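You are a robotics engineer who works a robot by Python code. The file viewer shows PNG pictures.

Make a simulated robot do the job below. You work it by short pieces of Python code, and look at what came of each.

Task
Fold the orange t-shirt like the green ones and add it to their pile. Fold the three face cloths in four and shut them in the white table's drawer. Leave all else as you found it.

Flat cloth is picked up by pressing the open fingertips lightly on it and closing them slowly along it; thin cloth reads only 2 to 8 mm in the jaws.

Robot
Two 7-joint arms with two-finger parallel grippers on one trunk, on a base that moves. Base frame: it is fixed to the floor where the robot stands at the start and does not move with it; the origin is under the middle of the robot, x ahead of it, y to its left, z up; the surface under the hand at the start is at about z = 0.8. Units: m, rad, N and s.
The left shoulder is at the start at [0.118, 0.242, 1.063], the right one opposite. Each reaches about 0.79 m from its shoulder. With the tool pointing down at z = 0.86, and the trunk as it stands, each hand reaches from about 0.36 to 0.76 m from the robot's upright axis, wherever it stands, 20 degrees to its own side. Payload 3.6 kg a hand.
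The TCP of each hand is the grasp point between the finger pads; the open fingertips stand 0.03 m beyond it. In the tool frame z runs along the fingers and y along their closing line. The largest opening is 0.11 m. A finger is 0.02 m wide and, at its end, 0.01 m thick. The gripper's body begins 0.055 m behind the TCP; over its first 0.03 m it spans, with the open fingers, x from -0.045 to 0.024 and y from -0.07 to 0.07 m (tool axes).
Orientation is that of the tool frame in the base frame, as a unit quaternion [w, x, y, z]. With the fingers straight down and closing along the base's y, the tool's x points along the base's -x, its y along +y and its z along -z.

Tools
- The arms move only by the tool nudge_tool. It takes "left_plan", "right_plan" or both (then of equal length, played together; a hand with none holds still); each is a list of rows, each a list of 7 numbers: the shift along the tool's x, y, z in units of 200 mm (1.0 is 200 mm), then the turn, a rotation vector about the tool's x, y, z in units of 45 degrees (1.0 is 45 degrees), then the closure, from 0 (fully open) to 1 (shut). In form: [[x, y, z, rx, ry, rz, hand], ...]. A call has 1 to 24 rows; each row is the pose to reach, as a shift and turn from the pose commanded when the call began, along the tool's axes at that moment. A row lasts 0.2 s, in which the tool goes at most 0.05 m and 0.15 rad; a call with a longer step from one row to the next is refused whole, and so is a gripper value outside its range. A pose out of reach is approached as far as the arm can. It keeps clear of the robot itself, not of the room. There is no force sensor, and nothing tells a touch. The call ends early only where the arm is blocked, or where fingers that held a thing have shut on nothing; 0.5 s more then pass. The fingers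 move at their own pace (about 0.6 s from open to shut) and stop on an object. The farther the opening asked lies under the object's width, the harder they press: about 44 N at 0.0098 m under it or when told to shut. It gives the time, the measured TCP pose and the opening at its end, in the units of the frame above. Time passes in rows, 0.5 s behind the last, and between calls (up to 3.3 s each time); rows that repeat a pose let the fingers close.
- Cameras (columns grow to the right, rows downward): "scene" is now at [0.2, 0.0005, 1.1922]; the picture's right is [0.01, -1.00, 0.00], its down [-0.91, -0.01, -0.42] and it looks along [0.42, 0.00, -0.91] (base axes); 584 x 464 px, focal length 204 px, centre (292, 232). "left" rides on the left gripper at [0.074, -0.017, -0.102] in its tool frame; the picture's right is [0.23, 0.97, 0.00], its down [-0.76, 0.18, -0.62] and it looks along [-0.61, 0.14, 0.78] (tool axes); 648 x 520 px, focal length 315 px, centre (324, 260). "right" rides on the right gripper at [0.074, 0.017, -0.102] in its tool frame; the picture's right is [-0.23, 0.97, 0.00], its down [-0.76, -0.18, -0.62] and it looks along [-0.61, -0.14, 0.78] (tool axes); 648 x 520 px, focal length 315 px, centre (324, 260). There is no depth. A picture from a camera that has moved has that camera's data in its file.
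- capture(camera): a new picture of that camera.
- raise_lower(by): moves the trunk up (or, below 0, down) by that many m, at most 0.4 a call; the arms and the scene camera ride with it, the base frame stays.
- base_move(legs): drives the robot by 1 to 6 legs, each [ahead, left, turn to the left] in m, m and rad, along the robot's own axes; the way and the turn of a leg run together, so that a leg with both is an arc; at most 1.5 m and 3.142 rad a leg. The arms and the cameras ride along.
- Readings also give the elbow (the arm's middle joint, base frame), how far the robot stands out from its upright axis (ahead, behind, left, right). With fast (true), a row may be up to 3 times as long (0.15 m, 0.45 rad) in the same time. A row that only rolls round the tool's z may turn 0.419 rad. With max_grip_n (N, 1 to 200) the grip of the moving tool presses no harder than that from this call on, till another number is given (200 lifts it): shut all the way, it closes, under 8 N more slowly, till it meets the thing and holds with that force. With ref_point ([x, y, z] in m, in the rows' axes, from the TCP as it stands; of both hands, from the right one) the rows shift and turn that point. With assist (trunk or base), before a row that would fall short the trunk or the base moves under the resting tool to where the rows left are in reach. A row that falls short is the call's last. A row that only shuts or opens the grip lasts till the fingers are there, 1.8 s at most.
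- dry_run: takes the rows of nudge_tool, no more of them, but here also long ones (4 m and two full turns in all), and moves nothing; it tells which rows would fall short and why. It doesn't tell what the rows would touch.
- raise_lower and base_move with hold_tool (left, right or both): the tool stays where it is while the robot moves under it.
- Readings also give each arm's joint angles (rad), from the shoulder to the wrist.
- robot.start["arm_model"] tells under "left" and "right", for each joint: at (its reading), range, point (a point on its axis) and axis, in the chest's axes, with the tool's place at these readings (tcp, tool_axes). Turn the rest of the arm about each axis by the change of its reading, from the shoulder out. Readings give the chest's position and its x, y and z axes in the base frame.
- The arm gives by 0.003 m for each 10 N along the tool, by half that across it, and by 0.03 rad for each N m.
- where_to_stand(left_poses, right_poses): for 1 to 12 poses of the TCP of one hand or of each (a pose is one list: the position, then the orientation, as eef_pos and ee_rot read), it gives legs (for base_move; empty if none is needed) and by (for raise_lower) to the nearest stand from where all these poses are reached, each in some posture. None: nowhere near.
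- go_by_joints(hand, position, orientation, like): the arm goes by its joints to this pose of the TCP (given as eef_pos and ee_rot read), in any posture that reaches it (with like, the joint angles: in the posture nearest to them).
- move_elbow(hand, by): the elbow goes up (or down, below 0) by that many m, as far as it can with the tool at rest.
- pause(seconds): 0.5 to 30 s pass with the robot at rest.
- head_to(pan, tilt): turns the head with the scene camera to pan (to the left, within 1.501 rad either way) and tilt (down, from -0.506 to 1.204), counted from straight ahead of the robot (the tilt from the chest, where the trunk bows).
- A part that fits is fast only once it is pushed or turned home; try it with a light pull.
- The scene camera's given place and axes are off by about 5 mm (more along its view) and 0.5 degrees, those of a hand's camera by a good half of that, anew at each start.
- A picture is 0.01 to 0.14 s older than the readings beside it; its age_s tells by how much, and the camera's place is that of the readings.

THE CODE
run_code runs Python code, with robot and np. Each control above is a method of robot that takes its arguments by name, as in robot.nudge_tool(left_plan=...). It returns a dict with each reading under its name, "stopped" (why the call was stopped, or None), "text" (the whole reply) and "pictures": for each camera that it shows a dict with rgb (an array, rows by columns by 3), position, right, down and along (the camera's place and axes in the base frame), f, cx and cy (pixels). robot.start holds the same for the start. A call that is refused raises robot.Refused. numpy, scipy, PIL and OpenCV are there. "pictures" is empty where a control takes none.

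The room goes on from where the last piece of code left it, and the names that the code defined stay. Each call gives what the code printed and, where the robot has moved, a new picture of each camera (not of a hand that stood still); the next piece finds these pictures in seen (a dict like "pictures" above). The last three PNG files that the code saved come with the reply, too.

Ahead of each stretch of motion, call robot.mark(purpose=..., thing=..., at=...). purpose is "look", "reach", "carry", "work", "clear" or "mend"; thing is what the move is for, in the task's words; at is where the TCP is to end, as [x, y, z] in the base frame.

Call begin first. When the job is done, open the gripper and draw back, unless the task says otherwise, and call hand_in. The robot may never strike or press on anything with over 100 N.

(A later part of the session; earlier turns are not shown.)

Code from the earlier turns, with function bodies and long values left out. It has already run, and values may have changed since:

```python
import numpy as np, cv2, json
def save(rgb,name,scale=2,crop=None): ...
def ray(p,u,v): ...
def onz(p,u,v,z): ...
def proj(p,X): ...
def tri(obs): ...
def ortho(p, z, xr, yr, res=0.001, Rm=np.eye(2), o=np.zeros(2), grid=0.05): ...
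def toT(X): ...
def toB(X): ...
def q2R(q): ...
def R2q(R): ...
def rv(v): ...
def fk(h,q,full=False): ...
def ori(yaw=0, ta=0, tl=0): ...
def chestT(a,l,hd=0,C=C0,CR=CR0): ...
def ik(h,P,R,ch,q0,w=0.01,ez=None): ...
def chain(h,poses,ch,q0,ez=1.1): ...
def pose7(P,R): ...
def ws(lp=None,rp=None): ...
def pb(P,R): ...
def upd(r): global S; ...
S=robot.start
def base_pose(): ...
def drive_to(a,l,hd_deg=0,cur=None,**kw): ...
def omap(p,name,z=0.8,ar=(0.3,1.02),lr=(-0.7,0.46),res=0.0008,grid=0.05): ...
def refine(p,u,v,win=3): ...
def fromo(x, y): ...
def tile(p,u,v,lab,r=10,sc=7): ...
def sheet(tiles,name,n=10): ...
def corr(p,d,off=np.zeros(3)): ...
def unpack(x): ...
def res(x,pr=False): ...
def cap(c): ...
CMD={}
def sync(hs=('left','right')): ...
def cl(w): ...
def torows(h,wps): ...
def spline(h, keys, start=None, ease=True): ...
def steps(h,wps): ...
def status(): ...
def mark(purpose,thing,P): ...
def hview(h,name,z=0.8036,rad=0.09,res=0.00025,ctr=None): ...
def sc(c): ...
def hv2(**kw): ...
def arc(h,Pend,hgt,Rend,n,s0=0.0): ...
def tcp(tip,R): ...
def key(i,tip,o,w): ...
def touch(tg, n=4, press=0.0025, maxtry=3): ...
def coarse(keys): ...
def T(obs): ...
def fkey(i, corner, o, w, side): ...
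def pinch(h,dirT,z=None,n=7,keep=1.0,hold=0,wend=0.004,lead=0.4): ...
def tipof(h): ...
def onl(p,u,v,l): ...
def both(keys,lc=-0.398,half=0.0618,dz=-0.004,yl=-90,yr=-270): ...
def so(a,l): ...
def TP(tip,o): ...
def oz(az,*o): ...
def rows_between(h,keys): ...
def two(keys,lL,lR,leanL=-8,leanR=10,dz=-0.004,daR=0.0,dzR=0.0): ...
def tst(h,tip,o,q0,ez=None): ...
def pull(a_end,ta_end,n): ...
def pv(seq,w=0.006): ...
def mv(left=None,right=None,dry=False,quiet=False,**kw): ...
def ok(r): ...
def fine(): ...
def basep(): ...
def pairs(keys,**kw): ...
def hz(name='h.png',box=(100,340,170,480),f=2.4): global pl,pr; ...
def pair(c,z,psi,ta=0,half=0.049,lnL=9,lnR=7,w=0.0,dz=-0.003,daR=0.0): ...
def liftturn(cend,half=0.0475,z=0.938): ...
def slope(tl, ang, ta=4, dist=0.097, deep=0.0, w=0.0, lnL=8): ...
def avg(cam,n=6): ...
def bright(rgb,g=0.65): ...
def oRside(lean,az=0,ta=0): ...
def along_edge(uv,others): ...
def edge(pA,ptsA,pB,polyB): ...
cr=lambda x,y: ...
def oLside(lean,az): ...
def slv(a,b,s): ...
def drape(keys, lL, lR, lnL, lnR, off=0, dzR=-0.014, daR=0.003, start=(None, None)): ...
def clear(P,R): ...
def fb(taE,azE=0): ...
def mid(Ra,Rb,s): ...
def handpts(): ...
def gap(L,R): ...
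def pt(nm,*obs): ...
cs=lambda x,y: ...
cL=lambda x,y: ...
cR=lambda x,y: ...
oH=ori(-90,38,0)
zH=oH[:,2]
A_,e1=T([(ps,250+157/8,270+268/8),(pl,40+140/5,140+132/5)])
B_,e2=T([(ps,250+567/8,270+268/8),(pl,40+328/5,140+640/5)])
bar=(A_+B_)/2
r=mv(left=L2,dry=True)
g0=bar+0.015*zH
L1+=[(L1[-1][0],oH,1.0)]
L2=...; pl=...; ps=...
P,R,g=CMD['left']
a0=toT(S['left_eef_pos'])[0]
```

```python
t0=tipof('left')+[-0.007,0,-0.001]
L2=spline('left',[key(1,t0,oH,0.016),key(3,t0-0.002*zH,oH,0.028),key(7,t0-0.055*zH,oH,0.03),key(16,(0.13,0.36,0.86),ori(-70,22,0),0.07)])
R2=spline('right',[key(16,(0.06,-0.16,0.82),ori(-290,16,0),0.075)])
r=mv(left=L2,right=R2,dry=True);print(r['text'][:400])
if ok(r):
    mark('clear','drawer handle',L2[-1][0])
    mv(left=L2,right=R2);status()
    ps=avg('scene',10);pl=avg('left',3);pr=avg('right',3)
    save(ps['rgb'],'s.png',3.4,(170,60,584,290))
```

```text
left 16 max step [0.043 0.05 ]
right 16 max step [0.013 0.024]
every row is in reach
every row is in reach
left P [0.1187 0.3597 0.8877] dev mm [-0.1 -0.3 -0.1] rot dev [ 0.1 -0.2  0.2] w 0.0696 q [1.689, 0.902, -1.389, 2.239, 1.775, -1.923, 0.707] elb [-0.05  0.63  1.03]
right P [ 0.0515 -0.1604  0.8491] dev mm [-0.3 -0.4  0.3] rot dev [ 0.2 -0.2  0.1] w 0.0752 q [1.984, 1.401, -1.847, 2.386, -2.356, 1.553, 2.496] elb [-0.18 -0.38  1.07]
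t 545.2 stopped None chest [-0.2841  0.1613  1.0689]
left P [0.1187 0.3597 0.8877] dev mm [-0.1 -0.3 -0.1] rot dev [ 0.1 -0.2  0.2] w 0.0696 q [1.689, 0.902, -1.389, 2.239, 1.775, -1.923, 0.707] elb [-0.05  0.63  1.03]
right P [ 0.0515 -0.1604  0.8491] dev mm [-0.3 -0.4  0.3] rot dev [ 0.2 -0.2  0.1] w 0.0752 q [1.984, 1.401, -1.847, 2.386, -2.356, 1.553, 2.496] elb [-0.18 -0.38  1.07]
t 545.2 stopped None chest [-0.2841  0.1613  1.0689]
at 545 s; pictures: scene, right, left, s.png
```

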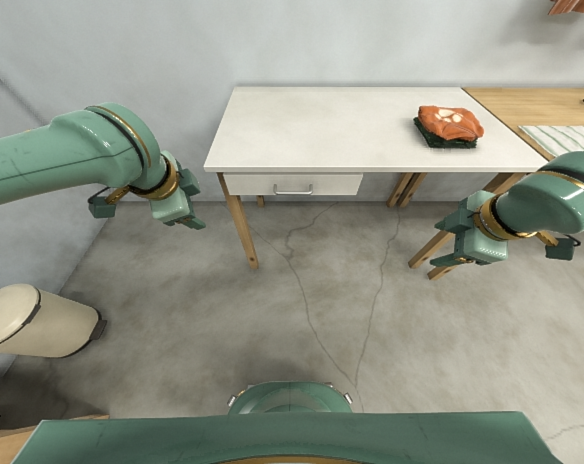

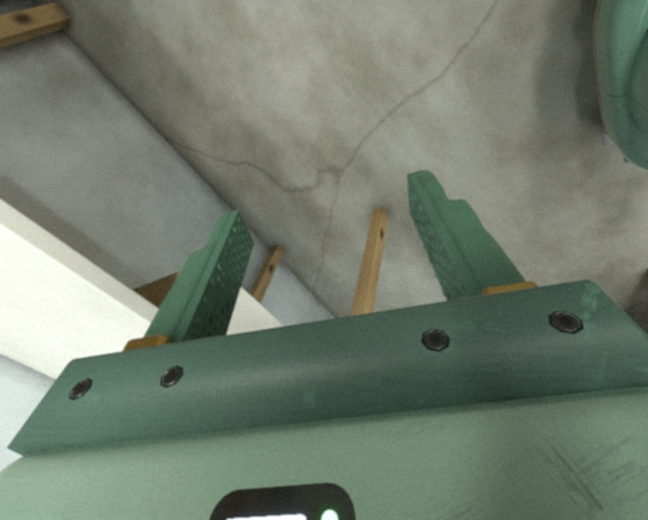

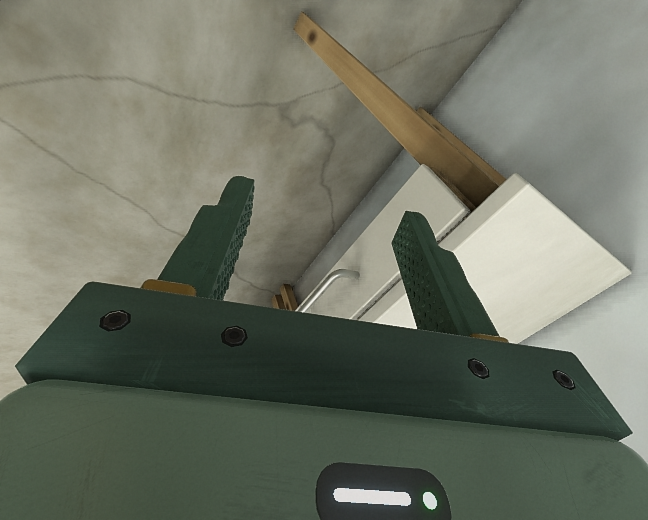

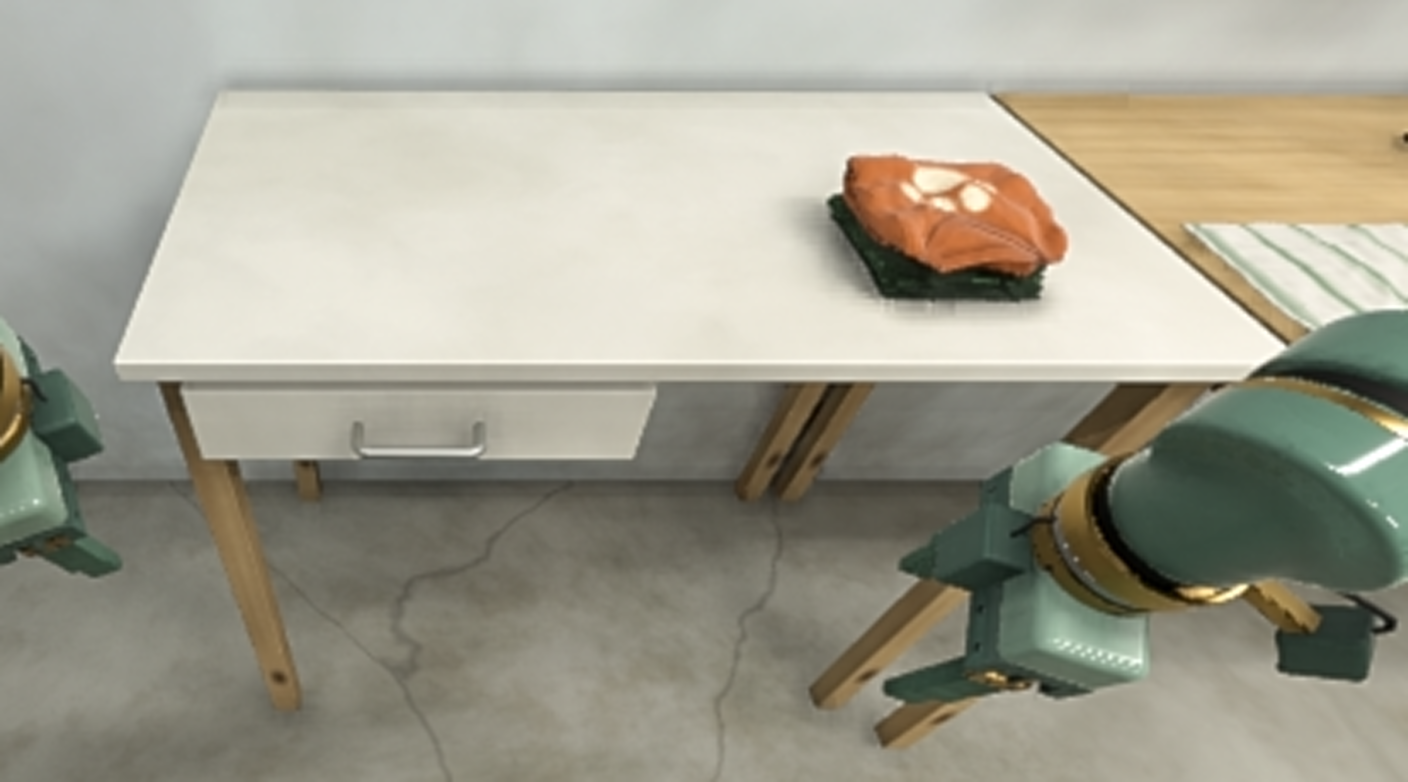

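```python
pt('panel top-left',(ps,170+185/3.4,60+389/3.4),(pl,467,208))
pt('panel bottom-left',(ps,170+204/3.4,60+459/3.4),(pl,422,165))
pt('table corner',(ps,170+117/3.4,60+363/3.4),(pl,517,174))
print(np.round(toT(onz(ps,170+882/3.4,60+298/3.4,0.803)),3),np.round(toT(onz(ps,170+1040/3.4,60+298/3.4,0.803)),3))
```

```text
panel top-left [0.3608 0.3671 0.7708] 0.5
panel bottom-left [0.347  0.3656 0.6936] 0.4
table corner [0.3662 0.423  0.7871] 7.4
[ 0.457 -0.314  0.803] [ 0.457 -0.472  0.803]
at 545 s; pictures: none, as the robot has not moved
```

Request:
hand_in()

```text
Handed in.
```

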